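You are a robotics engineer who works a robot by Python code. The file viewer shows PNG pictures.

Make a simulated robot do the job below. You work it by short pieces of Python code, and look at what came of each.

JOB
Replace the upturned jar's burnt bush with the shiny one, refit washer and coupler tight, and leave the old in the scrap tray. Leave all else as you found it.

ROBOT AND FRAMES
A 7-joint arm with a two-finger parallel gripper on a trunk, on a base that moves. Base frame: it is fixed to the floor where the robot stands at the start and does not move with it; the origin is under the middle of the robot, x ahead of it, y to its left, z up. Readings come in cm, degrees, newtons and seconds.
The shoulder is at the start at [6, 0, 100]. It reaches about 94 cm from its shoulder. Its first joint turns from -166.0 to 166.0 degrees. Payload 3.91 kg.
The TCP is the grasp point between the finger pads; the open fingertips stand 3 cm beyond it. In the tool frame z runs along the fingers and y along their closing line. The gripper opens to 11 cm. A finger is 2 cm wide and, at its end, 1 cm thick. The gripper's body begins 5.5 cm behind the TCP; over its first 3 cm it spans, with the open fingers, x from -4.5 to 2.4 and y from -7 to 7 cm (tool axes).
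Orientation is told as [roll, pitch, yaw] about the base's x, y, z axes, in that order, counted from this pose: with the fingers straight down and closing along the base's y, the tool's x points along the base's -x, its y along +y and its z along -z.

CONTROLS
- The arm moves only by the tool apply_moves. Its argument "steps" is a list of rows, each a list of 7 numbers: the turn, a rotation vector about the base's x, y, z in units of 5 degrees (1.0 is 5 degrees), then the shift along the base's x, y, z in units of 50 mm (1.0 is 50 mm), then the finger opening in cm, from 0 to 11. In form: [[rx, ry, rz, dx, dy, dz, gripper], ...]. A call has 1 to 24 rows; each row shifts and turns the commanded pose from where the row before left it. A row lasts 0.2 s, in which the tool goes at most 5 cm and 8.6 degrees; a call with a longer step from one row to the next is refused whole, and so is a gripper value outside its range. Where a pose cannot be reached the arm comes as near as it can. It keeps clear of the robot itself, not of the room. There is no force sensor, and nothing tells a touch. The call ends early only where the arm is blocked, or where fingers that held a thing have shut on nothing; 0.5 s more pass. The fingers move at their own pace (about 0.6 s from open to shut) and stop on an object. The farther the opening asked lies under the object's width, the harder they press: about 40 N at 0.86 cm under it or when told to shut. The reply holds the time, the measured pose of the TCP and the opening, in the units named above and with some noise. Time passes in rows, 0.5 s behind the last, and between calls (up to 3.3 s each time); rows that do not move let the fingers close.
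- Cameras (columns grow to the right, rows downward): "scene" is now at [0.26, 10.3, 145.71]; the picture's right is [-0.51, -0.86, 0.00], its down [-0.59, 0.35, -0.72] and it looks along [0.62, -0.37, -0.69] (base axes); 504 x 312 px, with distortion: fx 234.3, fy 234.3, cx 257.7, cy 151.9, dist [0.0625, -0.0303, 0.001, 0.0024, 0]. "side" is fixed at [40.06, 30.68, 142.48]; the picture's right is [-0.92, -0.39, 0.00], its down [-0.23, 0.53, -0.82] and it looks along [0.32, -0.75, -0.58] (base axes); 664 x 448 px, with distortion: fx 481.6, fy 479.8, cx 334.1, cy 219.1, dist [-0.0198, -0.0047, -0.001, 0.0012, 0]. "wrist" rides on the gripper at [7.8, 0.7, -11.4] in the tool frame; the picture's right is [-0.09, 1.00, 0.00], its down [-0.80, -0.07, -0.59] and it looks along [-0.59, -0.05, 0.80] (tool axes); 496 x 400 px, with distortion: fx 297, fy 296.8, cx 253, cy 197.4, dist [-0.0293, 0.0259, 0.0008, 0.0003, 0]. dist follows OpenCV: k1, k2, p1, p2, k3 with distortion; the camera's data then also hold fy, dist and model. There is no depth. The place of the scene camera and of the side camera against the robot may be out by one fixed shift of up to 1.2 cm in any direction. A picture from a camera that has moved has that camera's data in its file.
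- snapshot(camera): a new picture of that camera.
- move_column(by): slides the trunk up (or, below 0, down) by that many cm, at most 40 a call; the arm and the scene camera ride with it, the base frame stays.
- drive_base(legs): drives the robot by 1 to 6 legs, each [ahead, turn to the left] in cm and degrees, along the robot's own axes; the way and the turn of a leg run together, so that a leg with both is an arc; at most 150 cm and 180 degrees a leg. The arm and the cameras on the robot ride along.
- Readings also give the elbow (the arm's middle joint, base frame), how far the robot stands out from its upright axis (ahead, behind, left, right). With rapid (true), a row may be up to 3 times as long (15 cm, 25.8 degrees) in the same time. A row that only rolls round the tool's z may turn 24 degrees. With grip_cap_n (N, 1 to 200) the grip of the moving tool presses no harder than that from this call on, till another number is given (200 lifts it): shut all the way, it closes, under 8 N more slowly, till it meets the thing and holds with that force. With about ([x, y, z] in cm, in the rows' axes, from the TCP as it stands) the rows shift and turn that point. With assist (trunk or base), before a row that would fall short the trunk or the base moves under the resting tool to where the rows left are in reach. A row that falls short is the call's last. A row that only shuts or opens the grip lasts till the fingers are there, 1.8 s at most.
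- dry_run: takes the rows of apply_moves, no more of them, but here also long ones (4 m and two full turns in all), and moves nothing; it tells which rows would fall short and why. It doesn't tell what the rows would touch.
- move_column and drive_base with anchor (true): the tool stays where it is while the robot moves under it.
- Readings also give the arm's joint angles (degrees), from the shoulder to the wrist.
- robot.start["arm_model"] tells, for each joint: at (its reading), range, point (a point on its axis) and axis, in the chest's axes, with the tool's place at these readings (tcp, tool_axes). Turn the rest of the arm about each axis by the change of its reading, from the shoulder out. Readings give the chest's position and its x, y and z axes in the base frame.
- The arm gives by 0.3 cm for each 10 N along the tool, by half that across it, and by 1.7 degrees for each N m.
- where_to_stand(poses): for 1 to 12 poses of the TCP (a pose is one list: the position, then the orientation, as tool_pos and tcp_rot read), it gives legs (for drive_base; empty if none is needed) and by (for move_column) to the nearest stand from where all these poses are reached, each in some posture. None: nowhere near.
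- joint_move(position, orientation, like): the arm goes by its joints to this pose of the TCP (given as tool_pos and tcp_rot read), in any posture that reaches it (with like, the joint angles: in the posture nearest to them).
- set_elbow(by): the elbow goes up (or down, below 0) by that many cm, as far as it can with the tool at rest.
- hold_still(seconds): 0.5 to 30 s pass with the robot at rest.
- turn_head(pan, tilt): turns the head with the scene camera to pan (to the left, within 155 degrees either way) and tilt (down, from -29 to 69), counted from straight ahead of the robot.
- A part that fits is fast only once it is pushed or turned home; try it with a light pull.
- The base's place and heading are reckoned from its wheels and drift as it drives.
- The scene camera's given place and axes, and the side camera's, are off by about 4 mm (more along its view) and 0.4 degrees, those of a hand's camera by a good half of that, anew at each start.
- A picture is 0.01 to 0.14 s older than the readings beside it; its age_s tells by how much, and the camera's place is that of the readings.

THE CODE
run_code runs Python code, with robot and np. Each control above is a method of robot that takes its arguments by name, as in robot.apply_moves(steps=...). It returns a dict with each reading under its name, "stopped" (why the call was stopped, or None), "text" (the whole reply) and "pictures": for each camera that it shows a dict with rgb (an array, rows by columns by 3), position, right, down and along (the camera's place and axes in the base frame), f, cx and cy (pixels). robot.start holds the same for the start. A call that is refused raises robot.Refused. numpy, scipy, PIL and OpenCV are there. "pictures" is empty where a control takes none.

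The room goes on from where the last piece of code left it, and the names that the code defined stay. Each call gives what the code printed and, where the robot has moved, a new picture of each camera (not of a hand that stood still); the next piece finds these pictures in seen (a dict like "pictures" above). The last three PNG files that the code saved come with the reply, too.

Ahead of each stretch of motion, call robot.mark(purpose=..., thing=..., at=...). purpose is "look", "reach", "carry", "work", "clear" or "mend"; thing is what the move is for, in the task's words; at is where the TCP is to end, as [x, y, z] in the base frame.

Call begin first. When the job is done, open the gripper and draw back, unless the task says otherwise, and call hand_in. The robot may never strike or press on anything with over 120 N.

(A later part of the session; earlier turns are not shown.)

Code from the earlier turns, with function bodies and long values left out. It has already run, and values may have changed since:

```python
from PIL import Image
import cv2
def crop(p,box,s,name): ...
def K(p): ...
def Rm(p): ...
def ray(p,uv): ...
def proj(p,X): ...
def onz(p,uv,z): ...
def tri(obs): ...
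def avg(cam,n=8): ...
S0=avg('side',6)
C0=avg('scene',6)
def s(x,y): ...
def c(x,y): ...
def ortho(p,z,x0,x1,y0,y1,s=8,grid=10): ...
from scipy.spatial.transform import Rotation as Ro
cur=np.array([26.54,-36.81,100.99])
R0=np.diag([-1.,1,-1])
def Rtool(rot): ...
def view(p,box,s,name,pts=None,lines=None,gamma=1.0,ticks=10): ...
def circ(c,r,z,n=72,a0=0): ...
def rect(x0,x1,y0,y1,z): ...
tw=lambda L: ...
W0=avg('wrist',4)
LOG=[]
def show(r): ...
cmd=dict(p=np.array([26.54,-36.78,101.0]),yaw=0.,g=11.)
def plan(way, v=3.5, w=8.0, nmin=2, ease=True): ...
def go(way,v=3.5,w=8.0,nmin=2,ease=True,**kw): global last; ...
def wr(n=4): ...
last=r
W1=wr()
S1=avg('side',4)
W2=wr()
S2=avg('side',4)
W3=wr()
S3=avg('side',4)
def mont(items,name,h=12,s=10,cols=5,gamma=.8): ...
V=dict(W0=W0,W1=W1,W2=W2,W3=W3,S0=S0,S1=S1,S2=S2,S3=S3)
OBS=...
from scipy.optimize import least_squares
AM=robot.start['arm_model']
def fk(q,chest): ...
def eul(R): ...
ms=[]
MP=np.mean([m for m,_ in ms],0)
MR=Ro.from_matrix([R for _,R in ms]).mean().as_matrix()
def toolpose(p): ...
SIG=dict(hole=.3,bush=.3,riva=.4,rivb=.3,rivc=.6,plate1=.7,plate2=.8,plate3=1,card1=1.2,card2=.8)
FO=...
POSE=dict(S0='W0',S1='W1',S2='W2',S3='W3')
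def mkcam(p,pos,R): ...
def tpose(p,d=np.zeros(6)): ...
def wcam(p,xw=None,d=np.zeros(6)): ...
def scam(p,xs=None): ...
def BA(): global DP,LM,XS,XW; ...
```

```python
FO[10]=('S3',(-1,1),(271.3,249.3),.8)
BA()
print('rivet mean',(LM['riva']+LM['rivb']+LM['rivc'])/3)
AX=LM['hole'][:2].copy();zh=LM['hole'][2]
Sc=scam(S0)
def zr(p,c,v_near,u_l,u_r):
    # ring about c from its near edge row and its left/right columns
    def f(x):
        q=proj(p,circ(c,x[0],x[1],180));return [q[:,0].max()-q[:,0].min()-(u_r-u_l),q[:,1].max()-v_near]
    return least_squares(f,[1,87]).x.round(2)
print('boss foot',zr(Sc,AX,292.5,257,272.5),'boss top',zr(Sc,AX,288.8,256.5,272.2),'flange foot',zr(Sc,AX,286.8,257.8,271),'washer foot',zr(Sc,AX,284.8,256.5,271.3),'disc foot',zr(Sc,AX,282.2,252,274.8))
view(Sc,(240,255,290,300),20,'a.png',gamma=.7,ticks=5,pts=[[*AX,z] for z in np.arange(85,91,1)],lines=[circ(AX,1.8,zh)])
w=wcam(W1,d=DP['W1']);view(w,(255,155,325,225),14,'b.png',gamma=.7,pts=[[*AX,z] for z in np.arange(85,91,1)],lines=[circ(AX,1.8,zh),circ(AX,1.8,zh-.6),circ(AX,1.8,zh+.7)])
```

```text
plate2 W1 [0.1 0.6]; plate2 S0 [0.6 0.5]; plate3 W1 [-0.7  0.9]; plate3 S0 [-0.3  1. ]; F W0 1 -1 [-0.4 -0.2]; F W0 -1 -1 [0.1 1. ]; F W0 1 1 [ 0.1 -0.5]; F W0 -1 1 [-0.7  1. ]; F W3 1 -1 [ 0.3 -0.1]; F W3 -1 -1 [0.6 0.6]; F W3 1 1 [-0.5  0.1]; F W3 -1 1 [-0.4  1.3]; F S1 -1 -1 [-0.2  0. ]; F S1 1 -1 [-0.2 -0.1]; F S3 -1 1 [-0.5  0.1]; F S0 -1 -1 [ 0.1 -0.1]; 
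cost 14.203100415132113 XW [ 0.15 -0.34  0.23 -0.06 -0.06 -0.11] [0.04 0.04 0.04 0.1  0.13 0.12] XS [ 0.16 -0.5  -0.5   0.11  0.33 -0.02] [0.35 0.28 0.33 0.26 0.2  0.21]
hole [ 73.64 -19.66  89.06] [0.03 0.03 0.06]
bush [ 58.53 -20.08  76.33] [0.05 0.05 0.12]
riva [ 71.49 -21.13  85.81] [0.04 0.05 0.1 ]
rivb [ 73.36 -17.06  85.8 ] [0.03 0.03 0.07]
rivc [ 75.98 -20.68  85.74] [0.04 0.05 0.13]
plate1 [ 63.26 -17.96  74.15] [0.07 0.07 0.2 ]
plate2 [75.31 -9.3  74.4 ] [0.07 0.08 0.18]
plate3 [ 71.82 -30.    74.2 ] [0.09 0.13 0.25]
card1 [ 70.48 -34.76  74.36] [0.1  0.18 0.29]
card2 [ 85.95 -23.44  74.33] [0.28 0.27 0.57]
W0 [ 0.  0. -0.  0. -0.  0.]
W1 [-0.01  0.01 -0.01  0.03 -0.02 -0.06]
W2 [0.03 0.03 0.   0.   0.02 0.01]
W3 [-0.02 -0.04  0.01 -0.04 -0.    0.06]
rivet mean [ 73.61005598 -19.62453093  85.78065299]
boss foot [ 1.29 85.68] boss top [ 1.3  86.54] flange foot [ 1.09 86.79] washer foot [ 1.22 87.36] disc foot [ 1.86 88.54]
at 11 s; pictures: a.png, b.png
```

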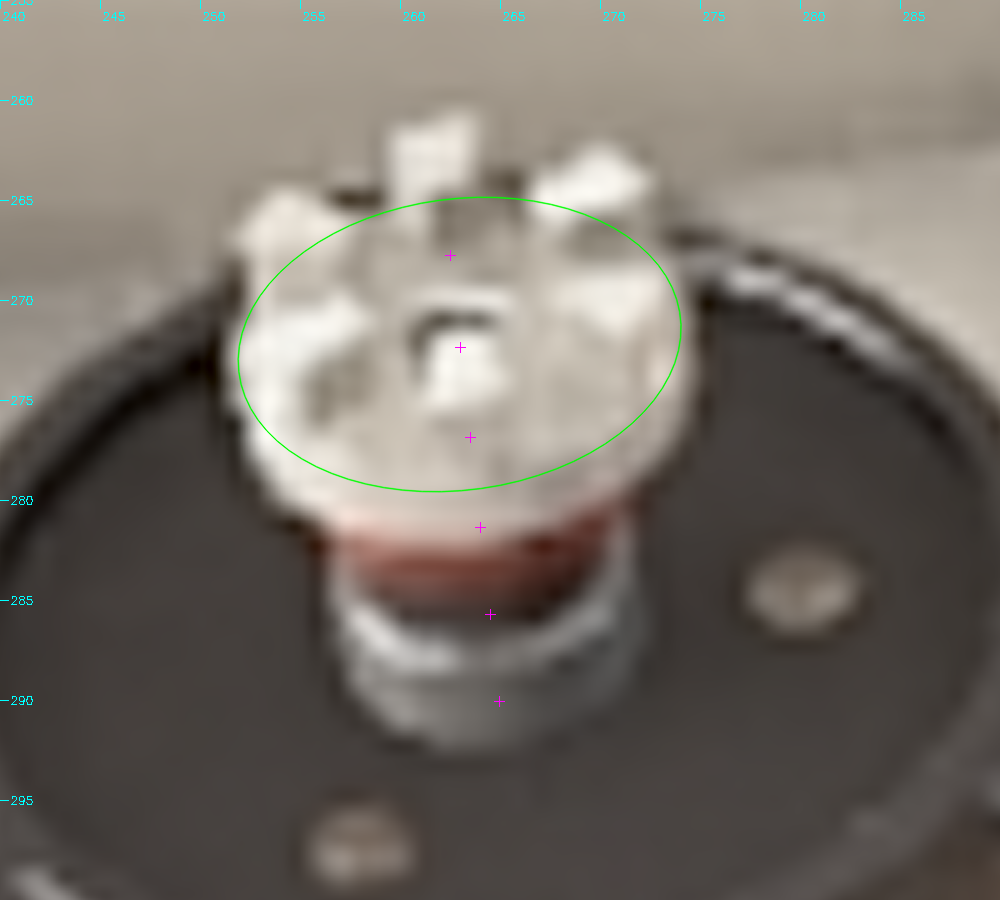

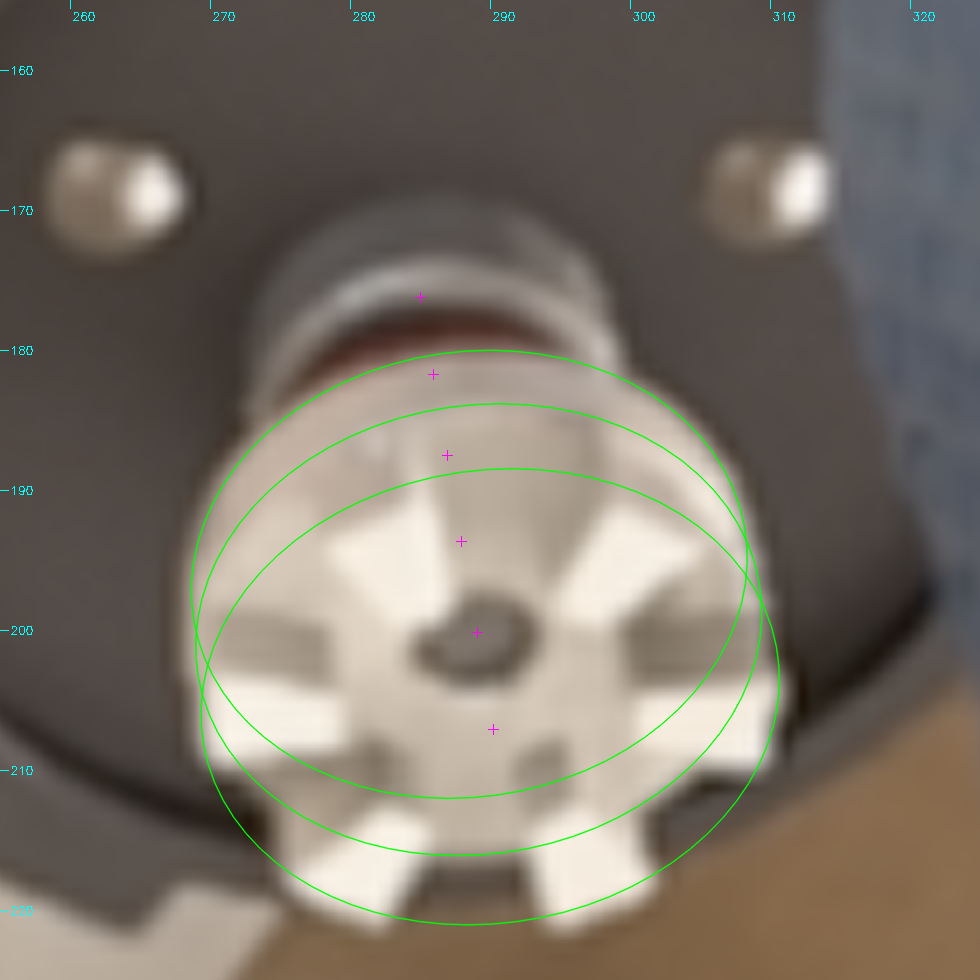

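```python
AX=np.array([73.63,-19.65])
ims=[ortho(p,73.8,40,85,-40,20,10,5) for p in (wcam(W1),wcam(W2),wcam(W3),Sc)]
Image.fromarray(np.vstack([np.hstack(ims[:2]),np.hstack(ims[2:])])).save('a.png')
Image.fromarray(ortho(C0,73.8,30,85,-40,30,14,5)).save('b.png')
view(seen['scene'],(425,55,504,170),9,'c.png')
```

```text
at 11 s; pictures: a.png, b.png, c.png
```

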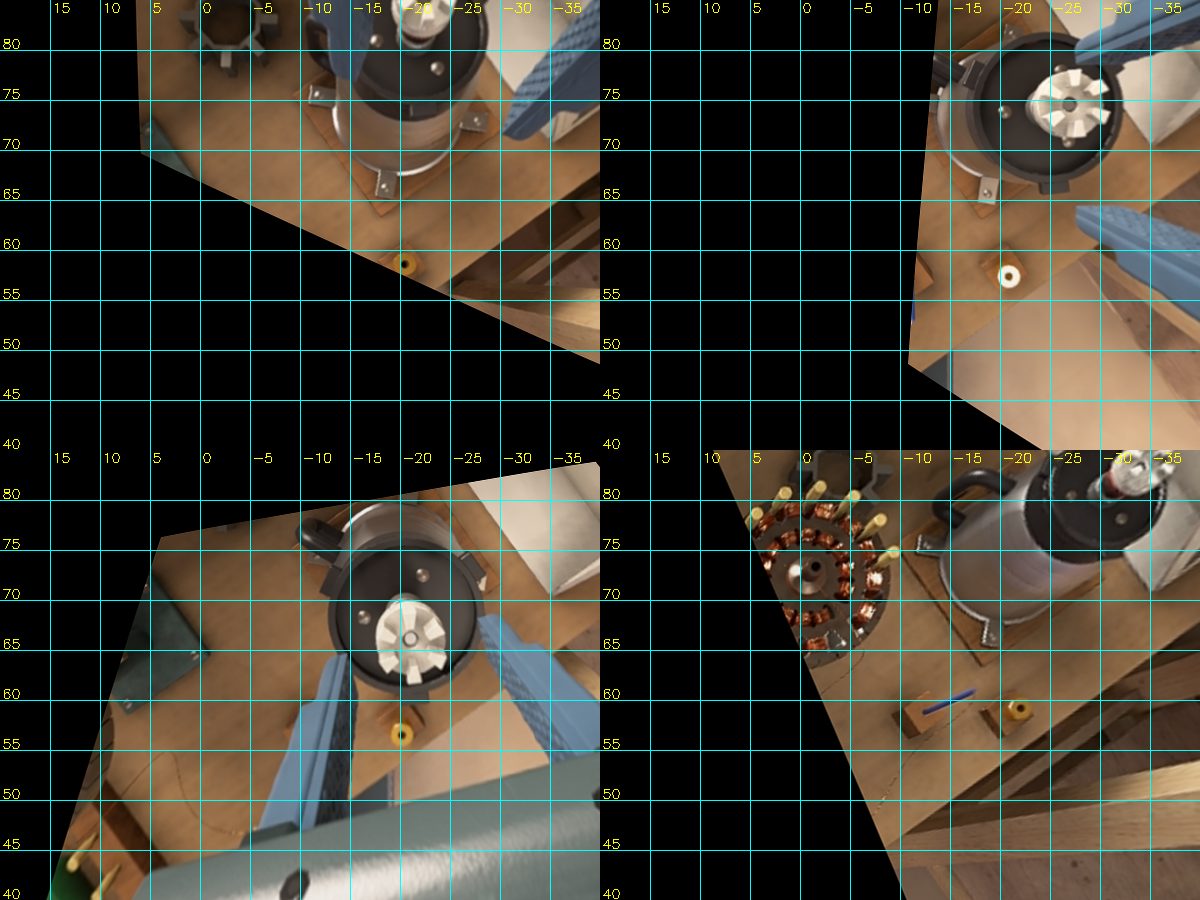

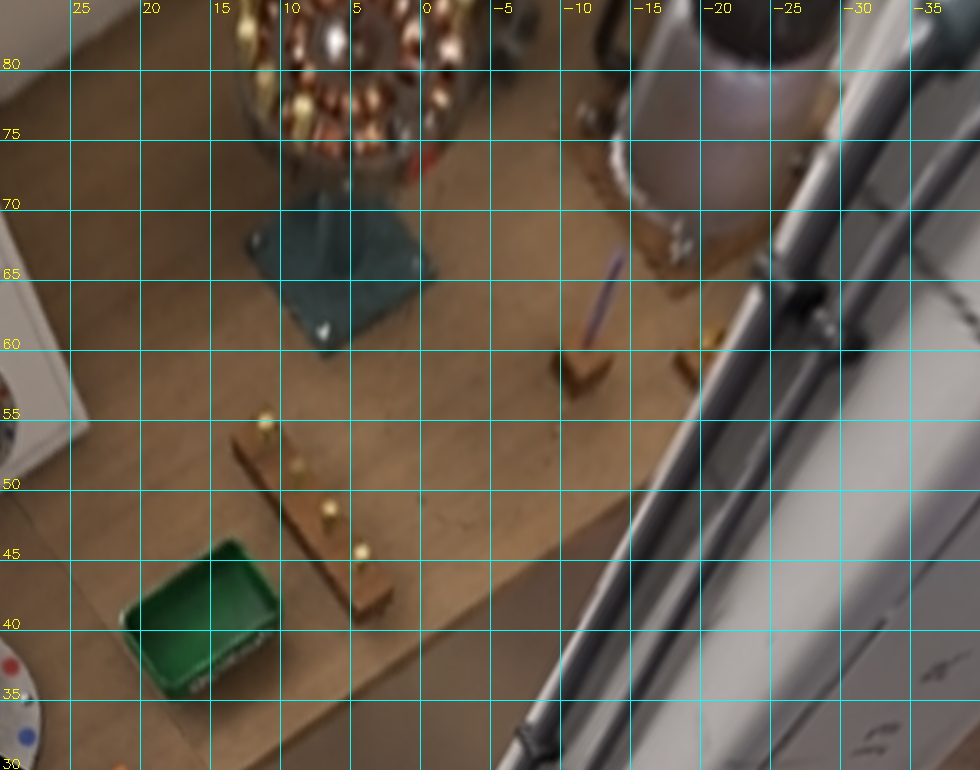

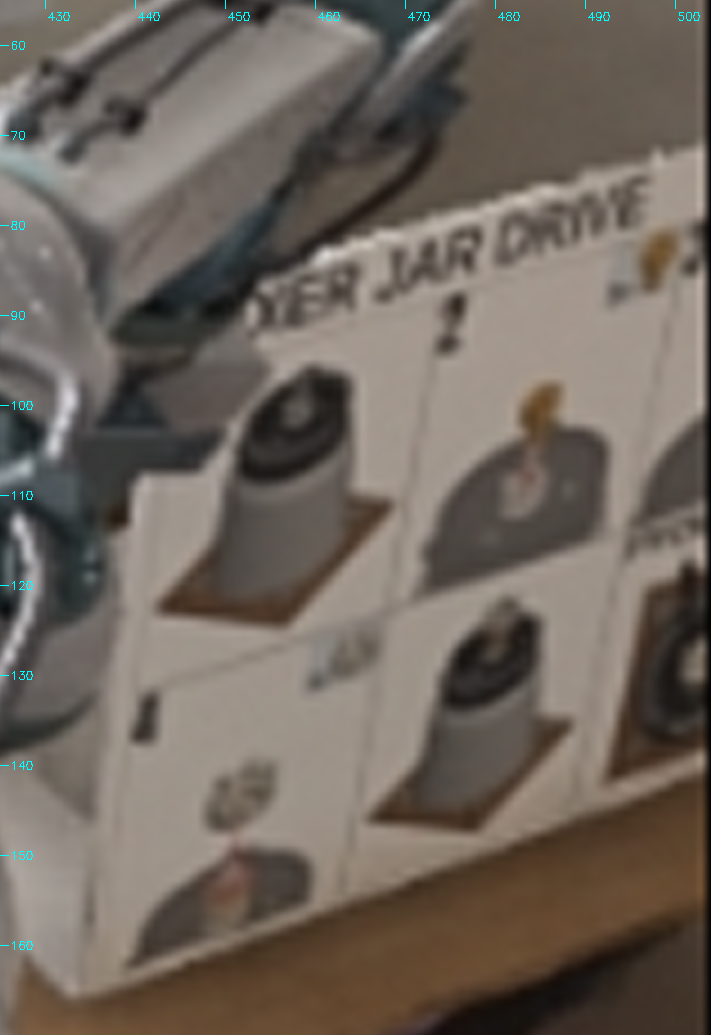

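```python
OFF=np.array([.08,-.03,.1])
CX,CY=AX-OFF[:2]
robot.mark(purpose='reach',thing='coupler',at=[73.6,-19.65,91.0])
go([(CX,CY,93.0,-165,5.6),(CX,CY,90.95,-165,5.2)],v=1.2)
def grip(g,**kw):
    global last
    last=robot.apply_moves(steps=[[0,0,0,0,0,0,g]],**kw);cmd['g']=g;show(last);return last
grip(0)
def both(z=None,gam=.8,h=60):
    w=wr(3);sd=avg('side',3)
    z=cmd['p'][2]-2.5 if z is None else z
    c_=[*(cmd['p'][:2]+OFF[:2]),z]
    uv=proj(wcam(w),c_)[0].round();a=view(w,(uv[0]-h,uv[1]-h,uv[0]+h,uv[1]+h),720//(2*h),None,gamma=gam)
    uv=proj(scam(sd),c_)[0].round();b=view(sd,(uv[0]-30,uv[1]-30,uv[0]+30,uv[1]+30),12,None,gamma=gam)
    Image.fromarray(np.hstack([a,b])).save('a.png');return w,sd
W4,S4=both()
```

```text
cmd [  73.55  -19.62   90.95 -165.      5.2 ] 4 rows
t 12.1 pos [73.62, -19.67, 90.97] rot [-0.2, 0.0, -165.2] grip 5.21 q [-2.3, 77.5, -61.7, 44.3, 60.8, 80.4, 128.8] chest [-0.01, 0.08, 109.04]  
t 12.7 pos [73.62, -19.65, 91.01] rot [-0.3, 0.0, -165.1] grip 3.44 q [-2.3, 77.5, -61.7, 44.3, 60.8, 80.4, 128.9] chest [-0.03, 0.08, 109.04]
at 13 s; pictures: scene, wrist, side, a.png
```

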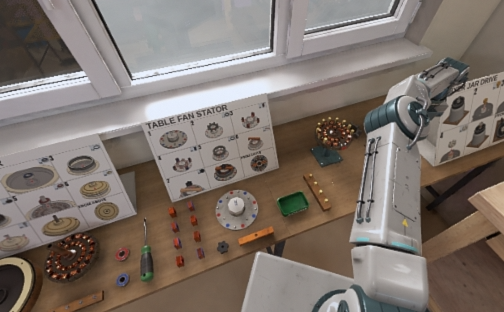

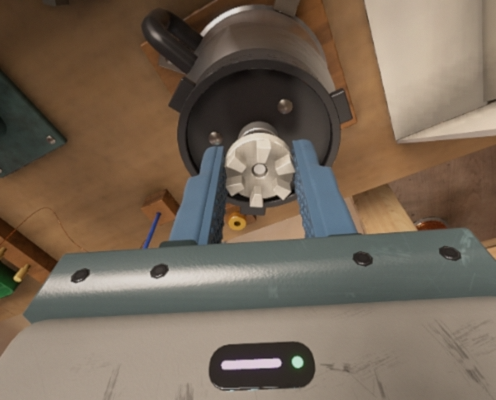

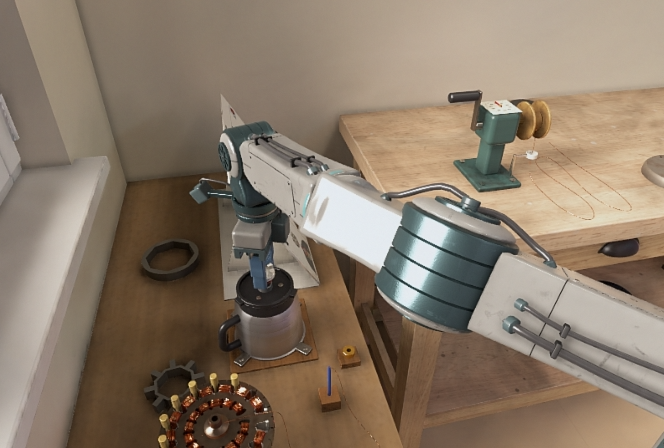

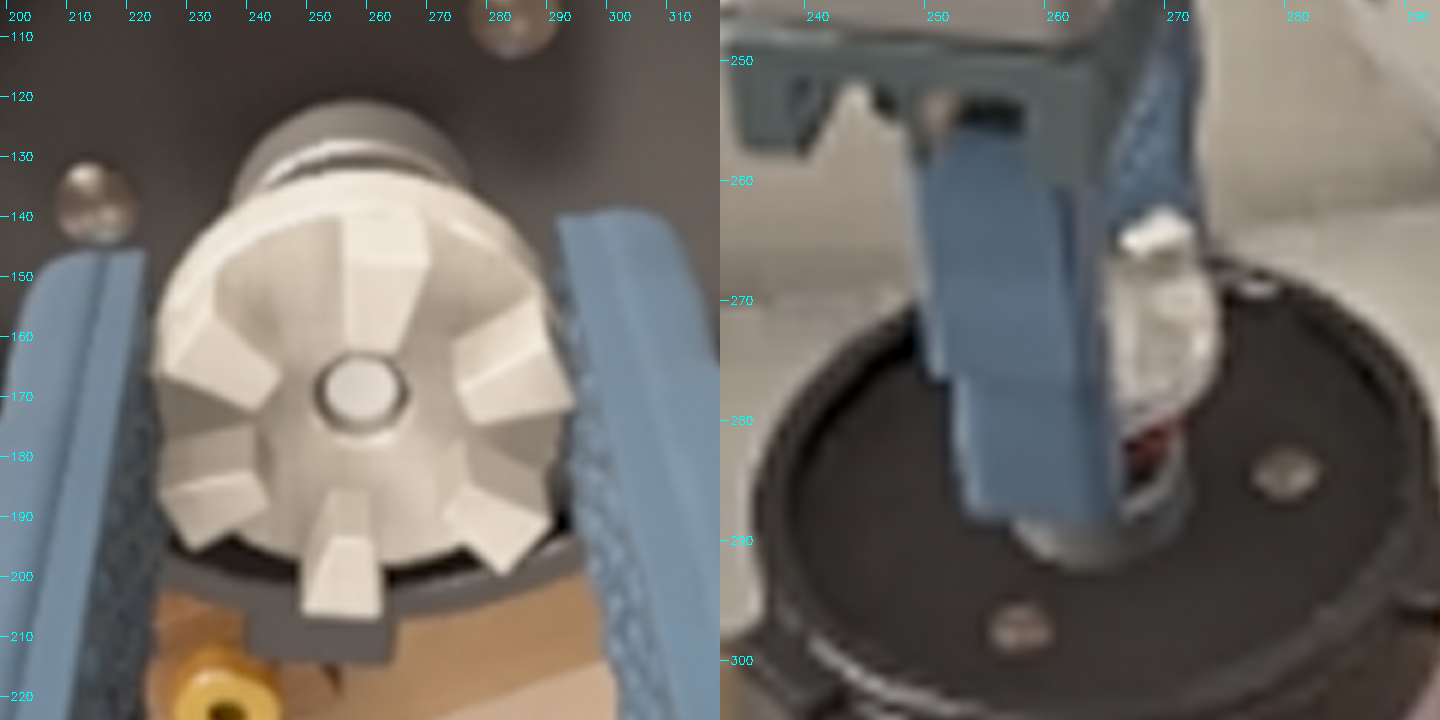

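```python
robot.mark(purpose='work',thing='coupler',at=[73.6,-19.65,91.2])
go([(CX,CY,90.97,-135,0)],w=6)
W5,S5=both()
```

```text
cmd [  73.55  -19.62   90.97 -135.      0.  ] 6 rows
t 14.2 pos [73.65, -19.66, 91.02] rot [-0.2, -0.2, -135.1] grip 3.44 q [-1.8, 77.0, -60.0, 43.7, 58.9, 80.3, 99.5] chest [0.01, 0.06, 109.04]
at 14 s; pictures: scene, wrist, side, a.png
```

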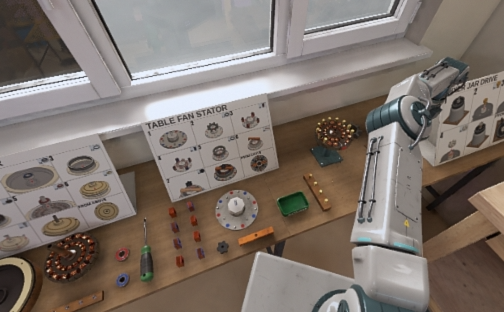

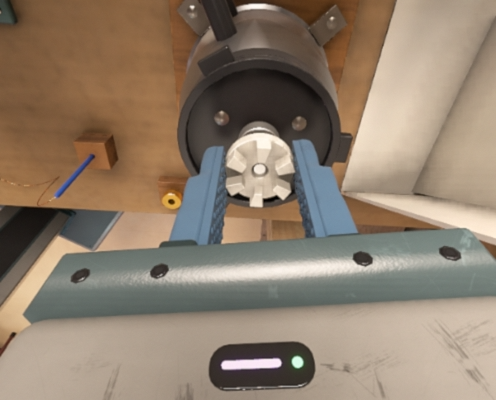

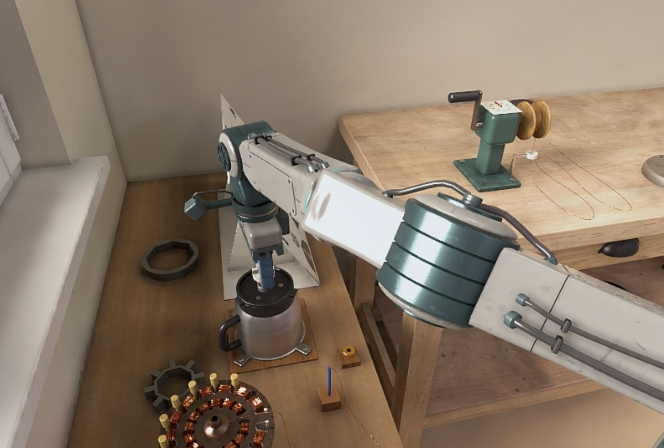

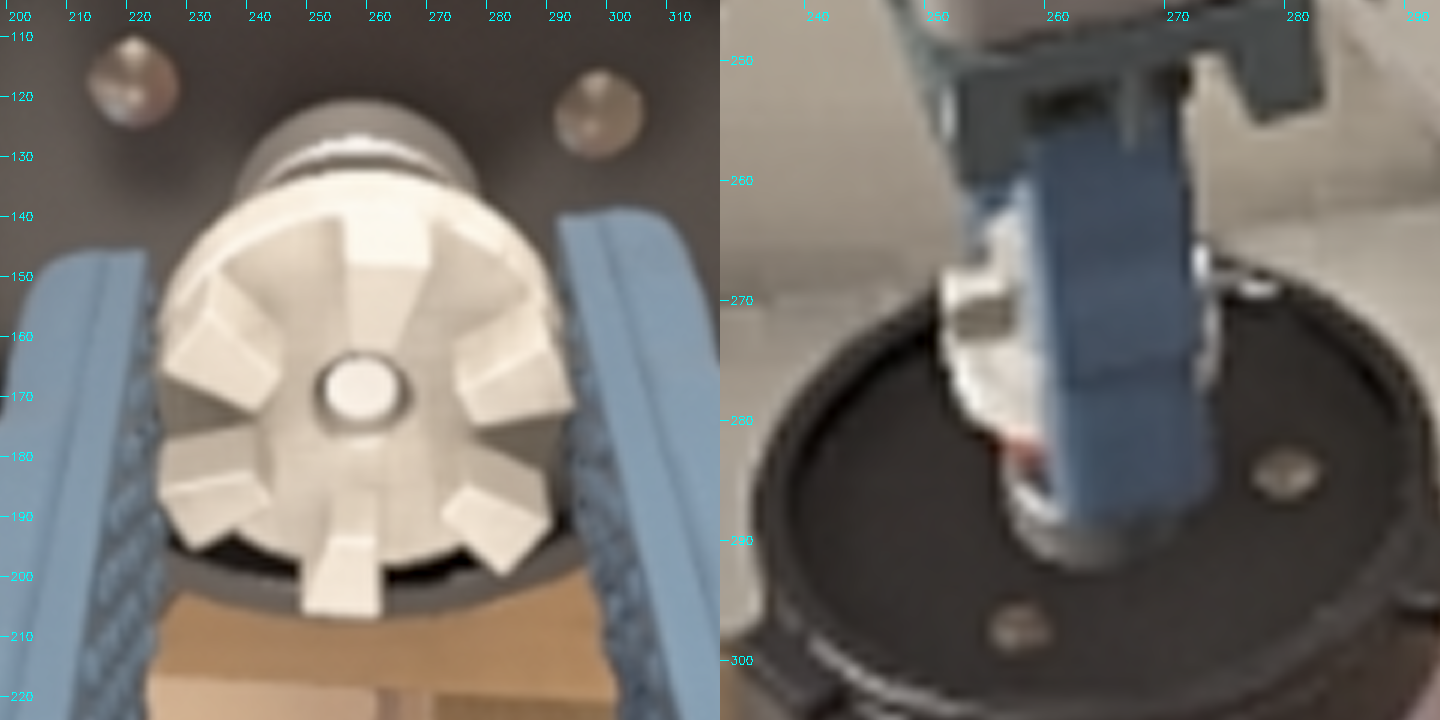

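```python
go([(CX,CY,91.1,-15,0)],w=8.5)
W6,S6=both()
```

```text
cmd [ 73.55 -19.62  91.1  -15.     0.  ] 16 rows
t 17.7 pos [73.75, -19.71, 91.06] rot [-0.3, 0.2, -14.8] grip 3.44 q [0.9, 73.4, -47.2, 43.6, 46.1, 76.1, -17.5] chest [0.12, -0.11, 109.03]
at 18 s; pictures: scene, wrist, side, a.png
```

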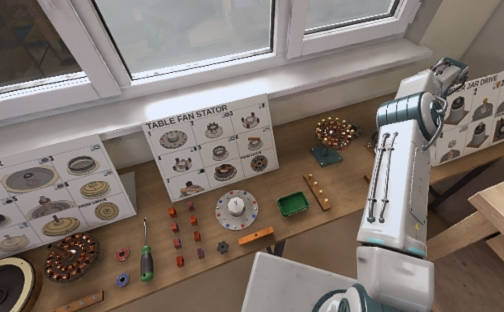

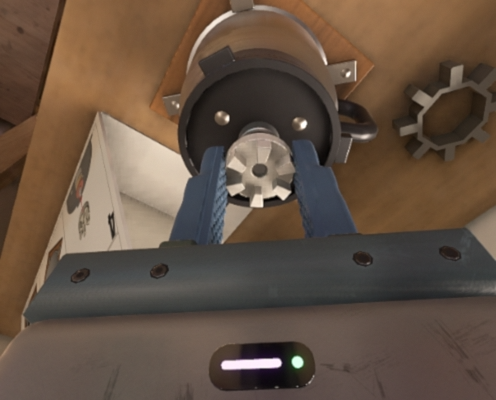

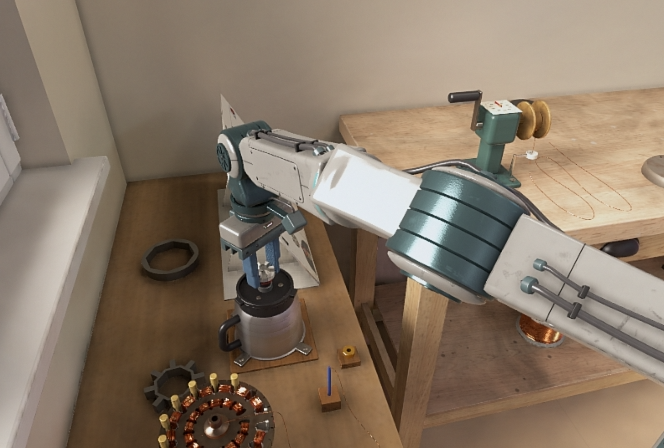

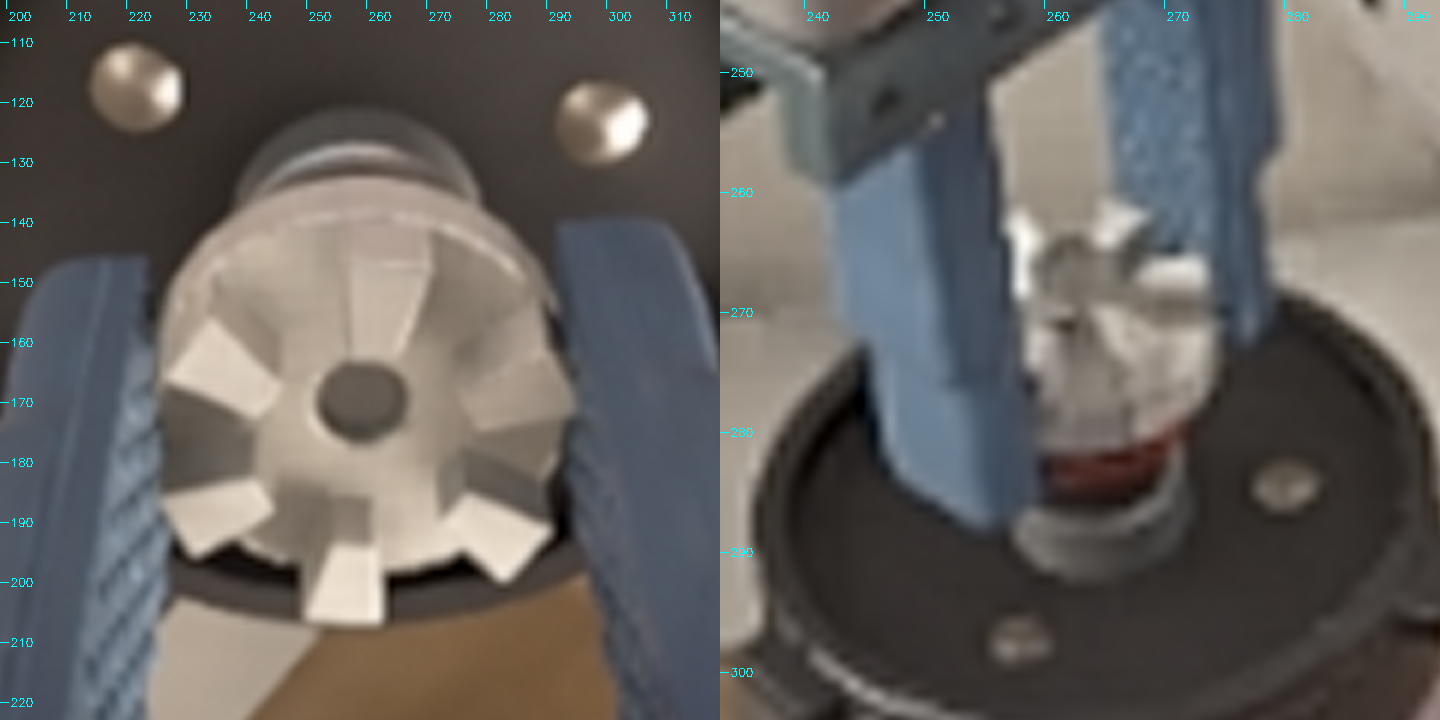

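```python
for e,r in LOG:
    f,Rf=fk(r['joint angles'],[0,0,r['chest position'][2]])
    print(e.round(2),r['tool_pos'],r['robot x, y, heading'],r['chest position'],r['chest axes'],f.round(2),eul(Rf).round(2))
```

```text
[ 65. -19.  99. -20.   6.] [65.09, -18.98, 99.11] [-0.03, 0.18, -0.0] [-0.01, 0.1, 109.04] [[1.0, 0.0, -0.0002], [0.0, 1.0, -0.0001], [0.0002, 0.0001, 1.0]] [ 65.07 -18.95  99.04] [  0.09   0.23 -19.8 ]
[ 72. -19.  96. -90.   6.] [72.05, -19.04, 96.07] [-0.03, 0.18, -0.0] [0.01, 0.08, 109.05] [[1.0, 0.0, -0.0004], [0.0, 1.0, 0.0], [0.0004, 0.0, 1.0]] [ 72.02 -19.12  96.15] [ 1.000e-02 -1.300e-01 -9.015e+01]
[  73.9  -19.7   94.3 -165.     6. ] [74.0, -19.72, 94.42] [-0.03, 0.18, -0.0] [-0.01, 0.08, 109.04] [[1.0, 0.0, -0.0002], [0.0, 1.0, 0.0], [0.0002, 0.0, 1.0]] [ 73.96 -19.7   94.48] [-1.5000e-01  5.0000e-02 -1.6515e+02]
[  73.55  -19.62   90.95 -165.      5.2 ] [73.62, -19.67, 90.97] [-0.03, 0.18, -0.0] [-0.01, 0.08, 109.04] [[1.0, 0.0, -0.0001], [0.0, 1.0, 0.0], [0.0001, 0.0, 1.0]] [ 73.58 -19.71  90.95] [-1.3000e-01  2.0000e-02 -1.6512e+02]
[  73.55  -19.62   90.97 -135.      0.  ] [73.65, -19.66, 91.02] [-0.03, 0.18, -0.0] [0.01, 0.06, 109.04] [[1.0, 0.0, -0.0004], [0.0, 1.0, 0.0002], [0.0004, -0.0002, 1.0]] [ 73.59 -19.68  91.09] [-3.0000e-01 -1.2000e-01 -1.3511e+02]
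[ 73.55 -19.62  91.1  -15.     0.  ] [73.75, -19.71, 91.06] [-0.03, 0.18, -0.0] [0.12, -0.11, 109.03] [[1.0, -0.0001, -0.0003], [0.0001, 1.0, 0.0001], [0.0003, -0.0001, 1.0]] [ 73.68 -19.63  90.98] [ -0.29   0.21 -14.76]
at 18 s; pictures: none, as the robot has not moved
```

```python
go([(CX,CY,91.25,115,0)],w=8.5)
W7,S7=both()
```

```text
cmd [ 73.55 -19.62  91.25 115.     0.  ] 17 rows
t 21.6 pos [73.37, -19.66, 91.14] rot [-0.2, -0.2, 115.1] grip 3.44 q [5.9, 69.0, -29.5, 44.7, 29.2, 71.4, -142.5] chest [0.13, -0.1, 109.0]
at 22 s; pictures: scene, wrist, side, a.png
```

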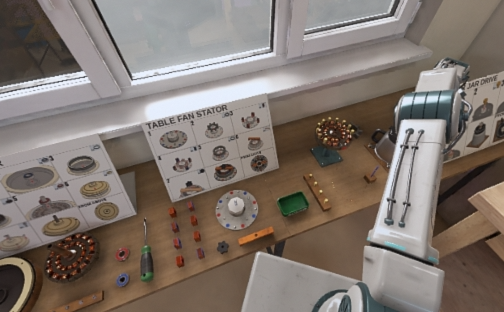

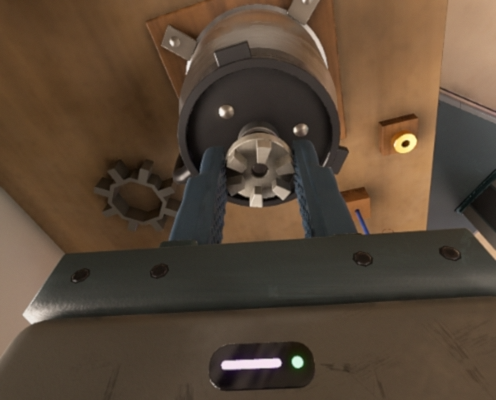

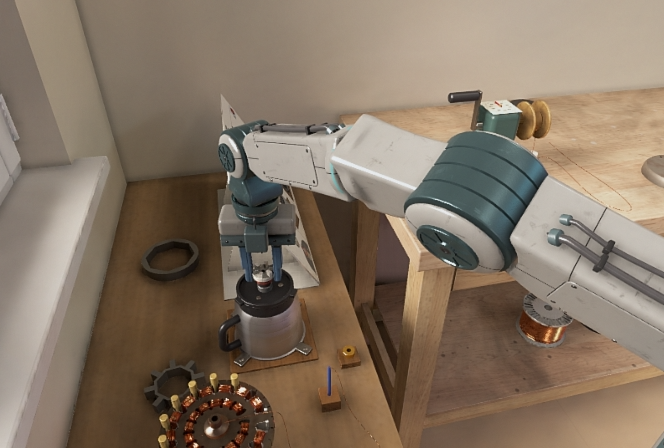

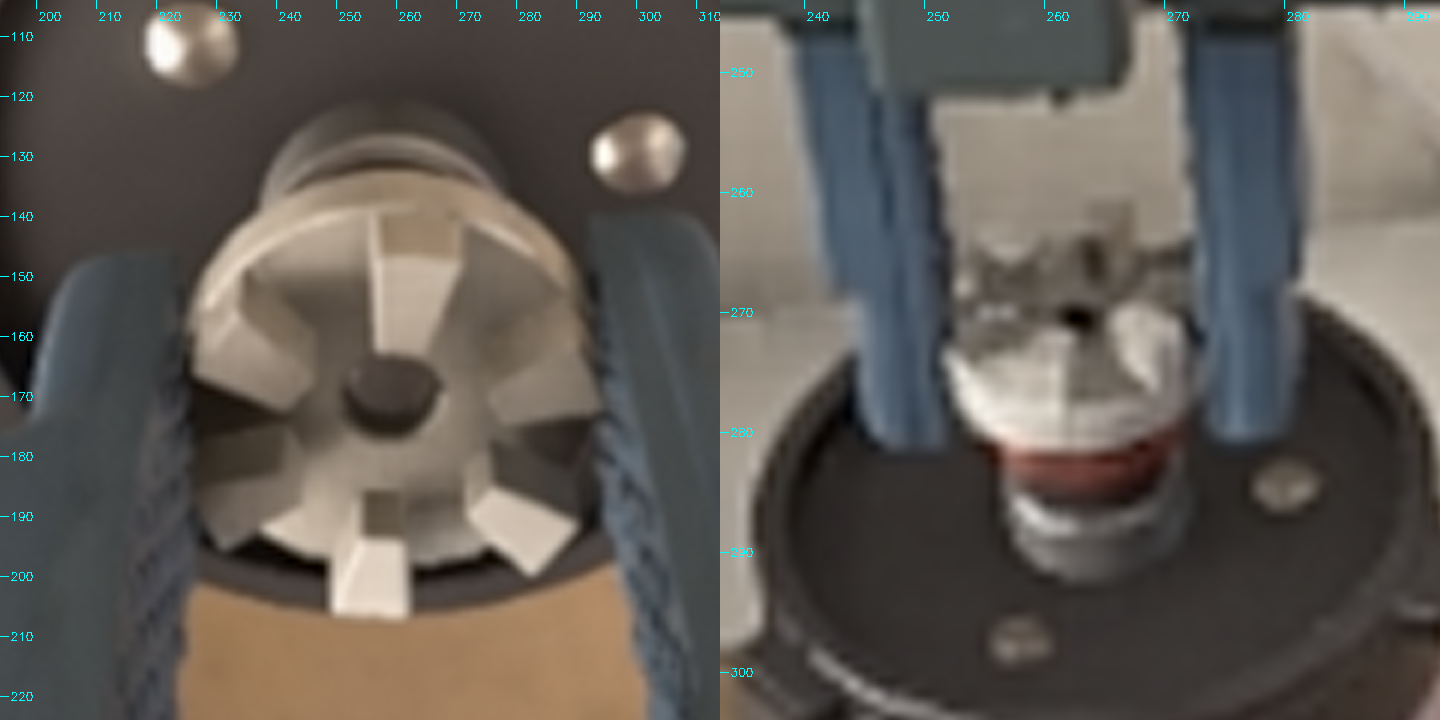

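```python
from scipy.ndimage import map_coordinates,gaussian_filter
def edges(p,cam,c,r,z,angs,sign=0,hw=3,chan=None):
    # subpixel edge points near the projected ring; angs in degrees from the direction to the camera
    a0=np.arctan2(*(cam['position'][:2]-np.array(c[:2]))[::-1]);t=a0+np.radians(angs)
    f=lambda t,r:proj(cam,np.stack([c[0]+r*np.cos(t),c[1]+r*np.sin(t),np.full(len(t),z)],1))
    q=f(t,r);tg=f(t+1e-3,r)-q;n=np.stack([tg[:,1],-tg[:,0]],1);n/=np.linalg.norm(n,axis=1)[:,None]
    n*=np.sign(((f(t,r*1.01)-q)*n).sum(1))[:,None]
    g=p['rgbf'].mean(2) if chan is None else p['rgbf']@np.array(chan,float)
    ss=np.arange(-hw,hw+.01,.1);out=[]
    for qi,ni,ti in zip(q,n,t):
        pts=qi+ss[:,None]*ni
        if pts.min()<1: continue
        v=map_coordinates(g,[pts[:,1]+.5*ni[1],pts[:,0]+.5*ni[0]],order=3,prefilter=False)-map_coordinates(g,[pts[:,1]-.5*ni[1],pts[:,0]-.5*ni[0]],order=3,prefilter=False)
        v=np.abs(v) if sign==0 else sign*v;k=v.argmax()
        if 0<k<len(ss)-1 and v[k]>2.5: out.append(pts[k])
    return np.array(out)
def rres(cam,uv,c,r,z):
    n=cv2.undistortPoints(uv[:,None,:].astype(float),K(cam),np.array(cam['dist'],float))[:,0]
    d=np.c_[n,np.ones(len(n))]@Rm(cam);o=cam['position'];X=o+d*((z-o[2])/d[:,2])[:,None]
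    return np.linalg.norm(X[:,:2]-np.array(c[:2]),axis=1)-r
ims=[]
for p in (W3,W4,W6,W7):
    w=wcam(p);ims.append(view(w,(165,45,355,220),3,None,gamma=.6,ticks=20,lines=[circ(AX,4.4,86.2),circ(AX,4.9,86.2),circ(AX,1.3,85.68),circ(AX,1.3,86.55)]))
Image.fromarray(np.vstack([np.hstack(ims[:2]),np.hstack(ims[2:])])).save('a.png')
view(W4,(165,45,355,220),6,'b.png',gamma=.6)
```

```text
at 22 s; pictures: a.png, b.png
```

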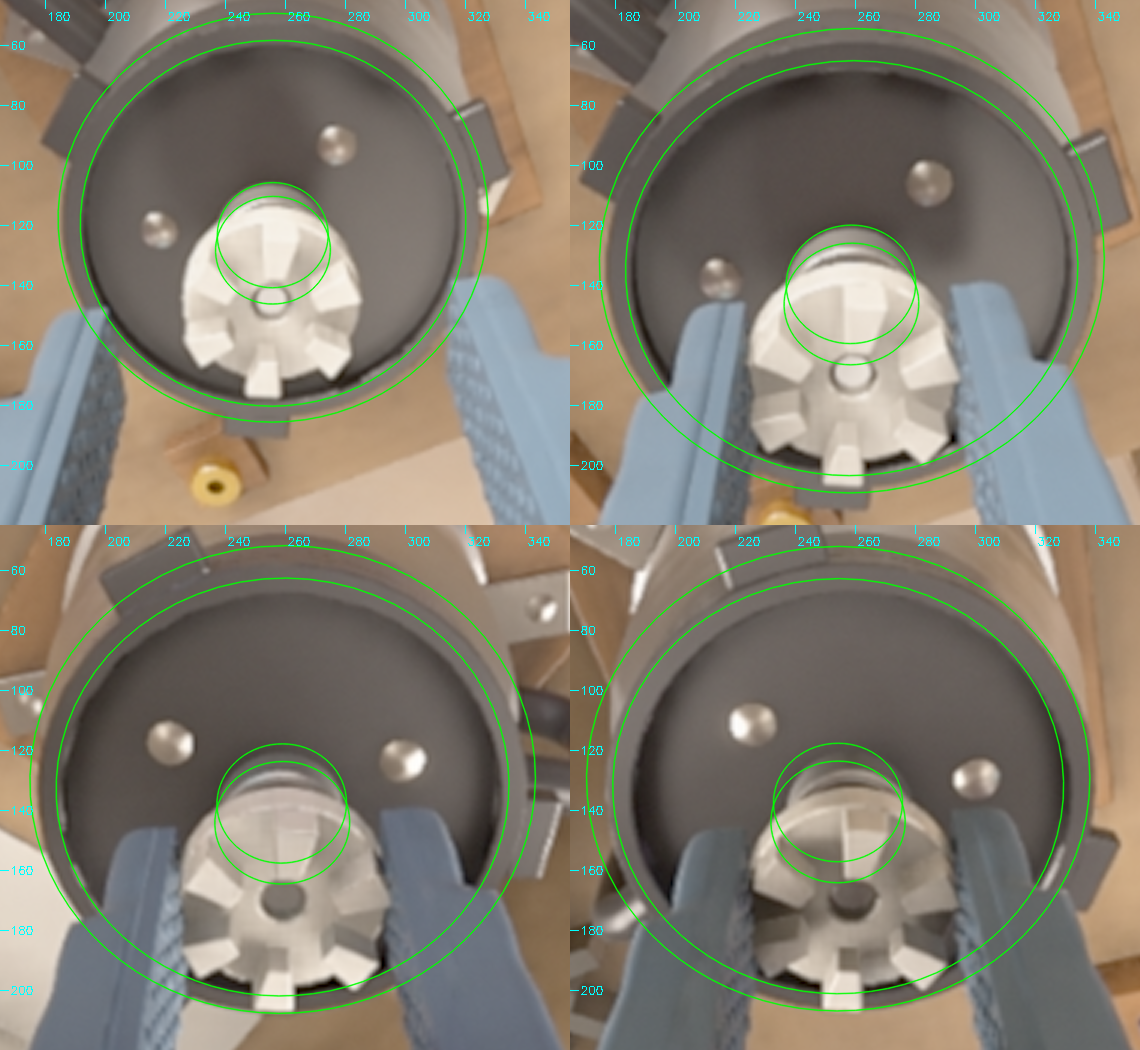

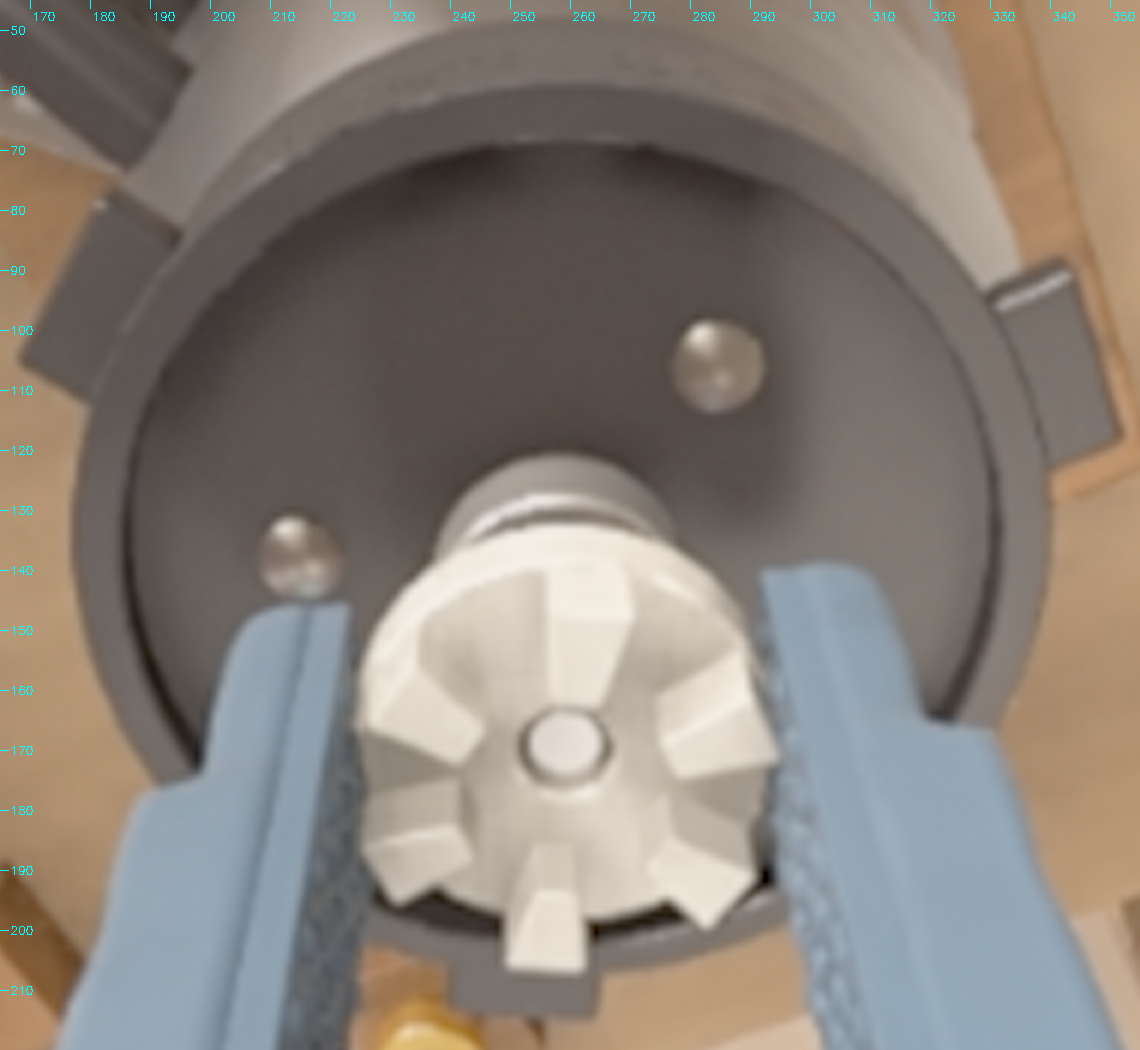

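```python
def fmask(p,uv):
    # True where a pixel is clear of the fingers
    w=wcam(p);t,R=tpose(p);ok=np.ones(len(uv),bool)
    for b in(-1,1):
        g=p['g']/2
        pts=[[x,b*y,z] for x in(-1.15,1.15) for y,z in((g-.15,3.2),(g+1.2,3.2),(g+1.6,1),(g+1.7,-5),(g-.15,-5))]
        h=cv2.convexHull(proj(w,t+np.array(pts)@R.T).astype('f'))
        ok&=np.array([cv2.pointPolygonTest(h,(float(a),float(b_)),False)<0 for a,b_ in uv])
    return ok
ANG=np.r_[np.arange(-180,180,3.)]
rim=np.array([4.75,86.3])
for it in range(3):
    E=[]
    for k,p in(('W1',W1),('W2',W2),('W3',W3),('W4',W4)):
        w=wcam(p,d=DP.get(k,np.zeros(6)));e=edges(p,w,AX,*rim,ANG,1,3 if it==0 else 2);E.append((w,e[fmask(p,e)]))
    o=least_squares(lambda x:np.concatenate([rres(w,e,x[2:],x[0],x[1]) for w,e in E]),[*rim,*AX],loss='cauchy',f_scale=.02);rim=o.x[:2];print(o.x.round(3),np.median(np.abs(o.fun)))
RIMC=o.x[2:]
RIV=[LM[k] for k in('riva','rivb','rivc')]
print([np.degrees(np.arctan2(*(a[:2]-AX)[::-1])).round(1) for a in RIV],[np.linalg.norm(a[:2]-AX).round(2) for a in RIV])
RIV=[np.r_[RIMC+2.6*np.array([np.cos(t),np.sin(t)]),85.77] for t in np.radians(95.5+np.array([0,120,240]))]
def locate(p,pr=True):
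    d=np.zeros(6)
    for hw in(5,3,2,1.5):
        w=wcam(p,d=d);F=[]
        e=edges(p,w,RIMC,*rim,ANG,1,hw);F.append((e[fmask(p,e)],RIMC,*rim))
        if hw<4:
          for a in RIV:
            e=edges(p,w,a,.42,a[2],np.arange(0,360,20.),-1,hw)
            if len(e)>13 and fmask(p,e).all() and (a[:2]-AX)@(w['position'][:2]-AX)>-3: F.append((e,a,.42,a[2]))
        def f(x):
            w=wcam(p,d=np.r_[x[:3],0,0,x[3]]);return np.concatenate([rres(w,e,c_,r_,z_) for e,c_,r_,z_ in F]+[[x[3]*.05]])
        o=least_squares(f,np.r_[d[:3],d[5]],loss='cauchy',f_scale=.06 if hw>2 else .02);d=np.r_[o.x[:3],0,0,o.x[3]]
    p['d']=d;t,R=tpose(p,d);tip=t+R@[0,0,3]
    if pr: print('yaw',p['tr'][2],'d',d[[0,1,2,5]].round(2),'tip-axis',(tip[:2]-RIMC).round(3),'in tool',(R.T@np.r_[RIMC-tip[:2],0])[:2].round(3),'tipz %.2f'%tip[2],'true-cmd',(t-p['cmd'][:3]).round(2),'inl',(np.abs(o.fun)<.03).sum(),len(o.fun))
    return tip
for p in(W1,W2,W3,W4,W5,W6,W7): locate(p)
```

```text
[  4.755  86.21   73.6   -19.671] 0.025683343262335345
[  4.756  86.211  73.6   -19.669] 0.02487433482642798
[  4.757  86.209  73.599 -19.671] 0.025281060782703868
[np.float64(-145.4), np.float64(95.9), np.float64(-23.8)] [np.float64(2.6), np.float64(2.6), np.float64(2.56)]
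yaw -19.7 d [ 0.06  0.09 -0.08 -0.65] tip-axis [-8.458  0.786] in tool [-8.203  2.204] tipz 96.03 true-cmd [0.15 0.11 0.03] inl 54 66
yaw -90.0 d [0.01 0.03 0.07 0.29] tip-axis [-1.543  0.655] in tool [-0.663  1.54 ] tipz 93.14 true-cmd [ 0.06 -0.01  0.14] inl 91 122
yaw -165.2 d [-0.05 -0.07 -0.05 -0.28] tip-axis [ 0.351 -0.111] in tool [-0.312 -0.195] tipz 91.37 true-cmd [ 0.05 -0.09  0.07] inl 90 128
yaw -165.1 d [ 0.02  0.01  0.05 -1.42] tip-axis [0.036 0.05 ] in tool [-0.047  0.04 ] tipz 88.06 true-cmd [ 0.09 -0.02  0.11] inl 75 98
yaw -135.1 d [-0.04 -0.   -0.01 -0.3 ] tip-axis [-0.006  0.007] in tool [-0.001  0.009] tipz 88.01 true-cmd [ 0.06 -0.04  0.04] inl 91 113
yaw -14.8 d [-0.14  0.03 -0.   -0.45] tip-axis [-0.001 -0.017] in tool [0.003 0.017] tipz 88.06 true-cmd [ 0.06 -0.06 -0.04] inl 90 102
yaw 115.1 d [ 0.23 -0.01 -0.05 -0.54] tip-axis [0.006 0.018] in tool [0.014 0.012] tipz 88.09 true-cmd [ 0.05 -0.05 -0.16] inl 77 90
at 22 s; pictures: none, as the robot has not moved
```

```python
TURN=280
def backswing(yaw,z,g=5.0):
    global last
    dz=z-cmd['p'][2];dy=yaw-cmd['yaw'];n=int(np.ceil(abs(dy)/22))+1
    wt=np.ones(n);wt[0]=wt[-1]=.5;wt/=wt.sum()
    rows=[[0,0,0,0,0,dz/5,g],[0,0,0,0,0,0,g]]+[[0,0,float(dy*a/5),0,0,0,g] for a in wt]
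    last=robot.apply_moves(steps=[[float(b) for b in a] for a in rows]);cmd['p'][2]=z;cmd['yaw']=yaw;cmd['g']=g;show(last)
robot.mark(purpose='work',thing='coupler',at=[73.6,-19.65,91.2])
backswing(-185,91.03)
W8,S8=both();locate(W8)
```

```text
t 25.3 pos [73.4, -19.69, 91.15] rot [-0.2, -0.2, 174.8] grip 4.93 q [-2.4, 78.1, -63.4, 43.8, 62.4, 81.4, 148.8] chest [0.09, -0.02, 109.05]  
yaw 174.8 d [-0.2   0.04  0.03  0.  ] tip-axis [-0.41   0.027] in tool [ 0.41 -0.01] tipz 88.18 true-cmd [-0.35 -0.03  0.15] inl 28 48
at 25 s; pictures: scene, wrist, side, a.png
```

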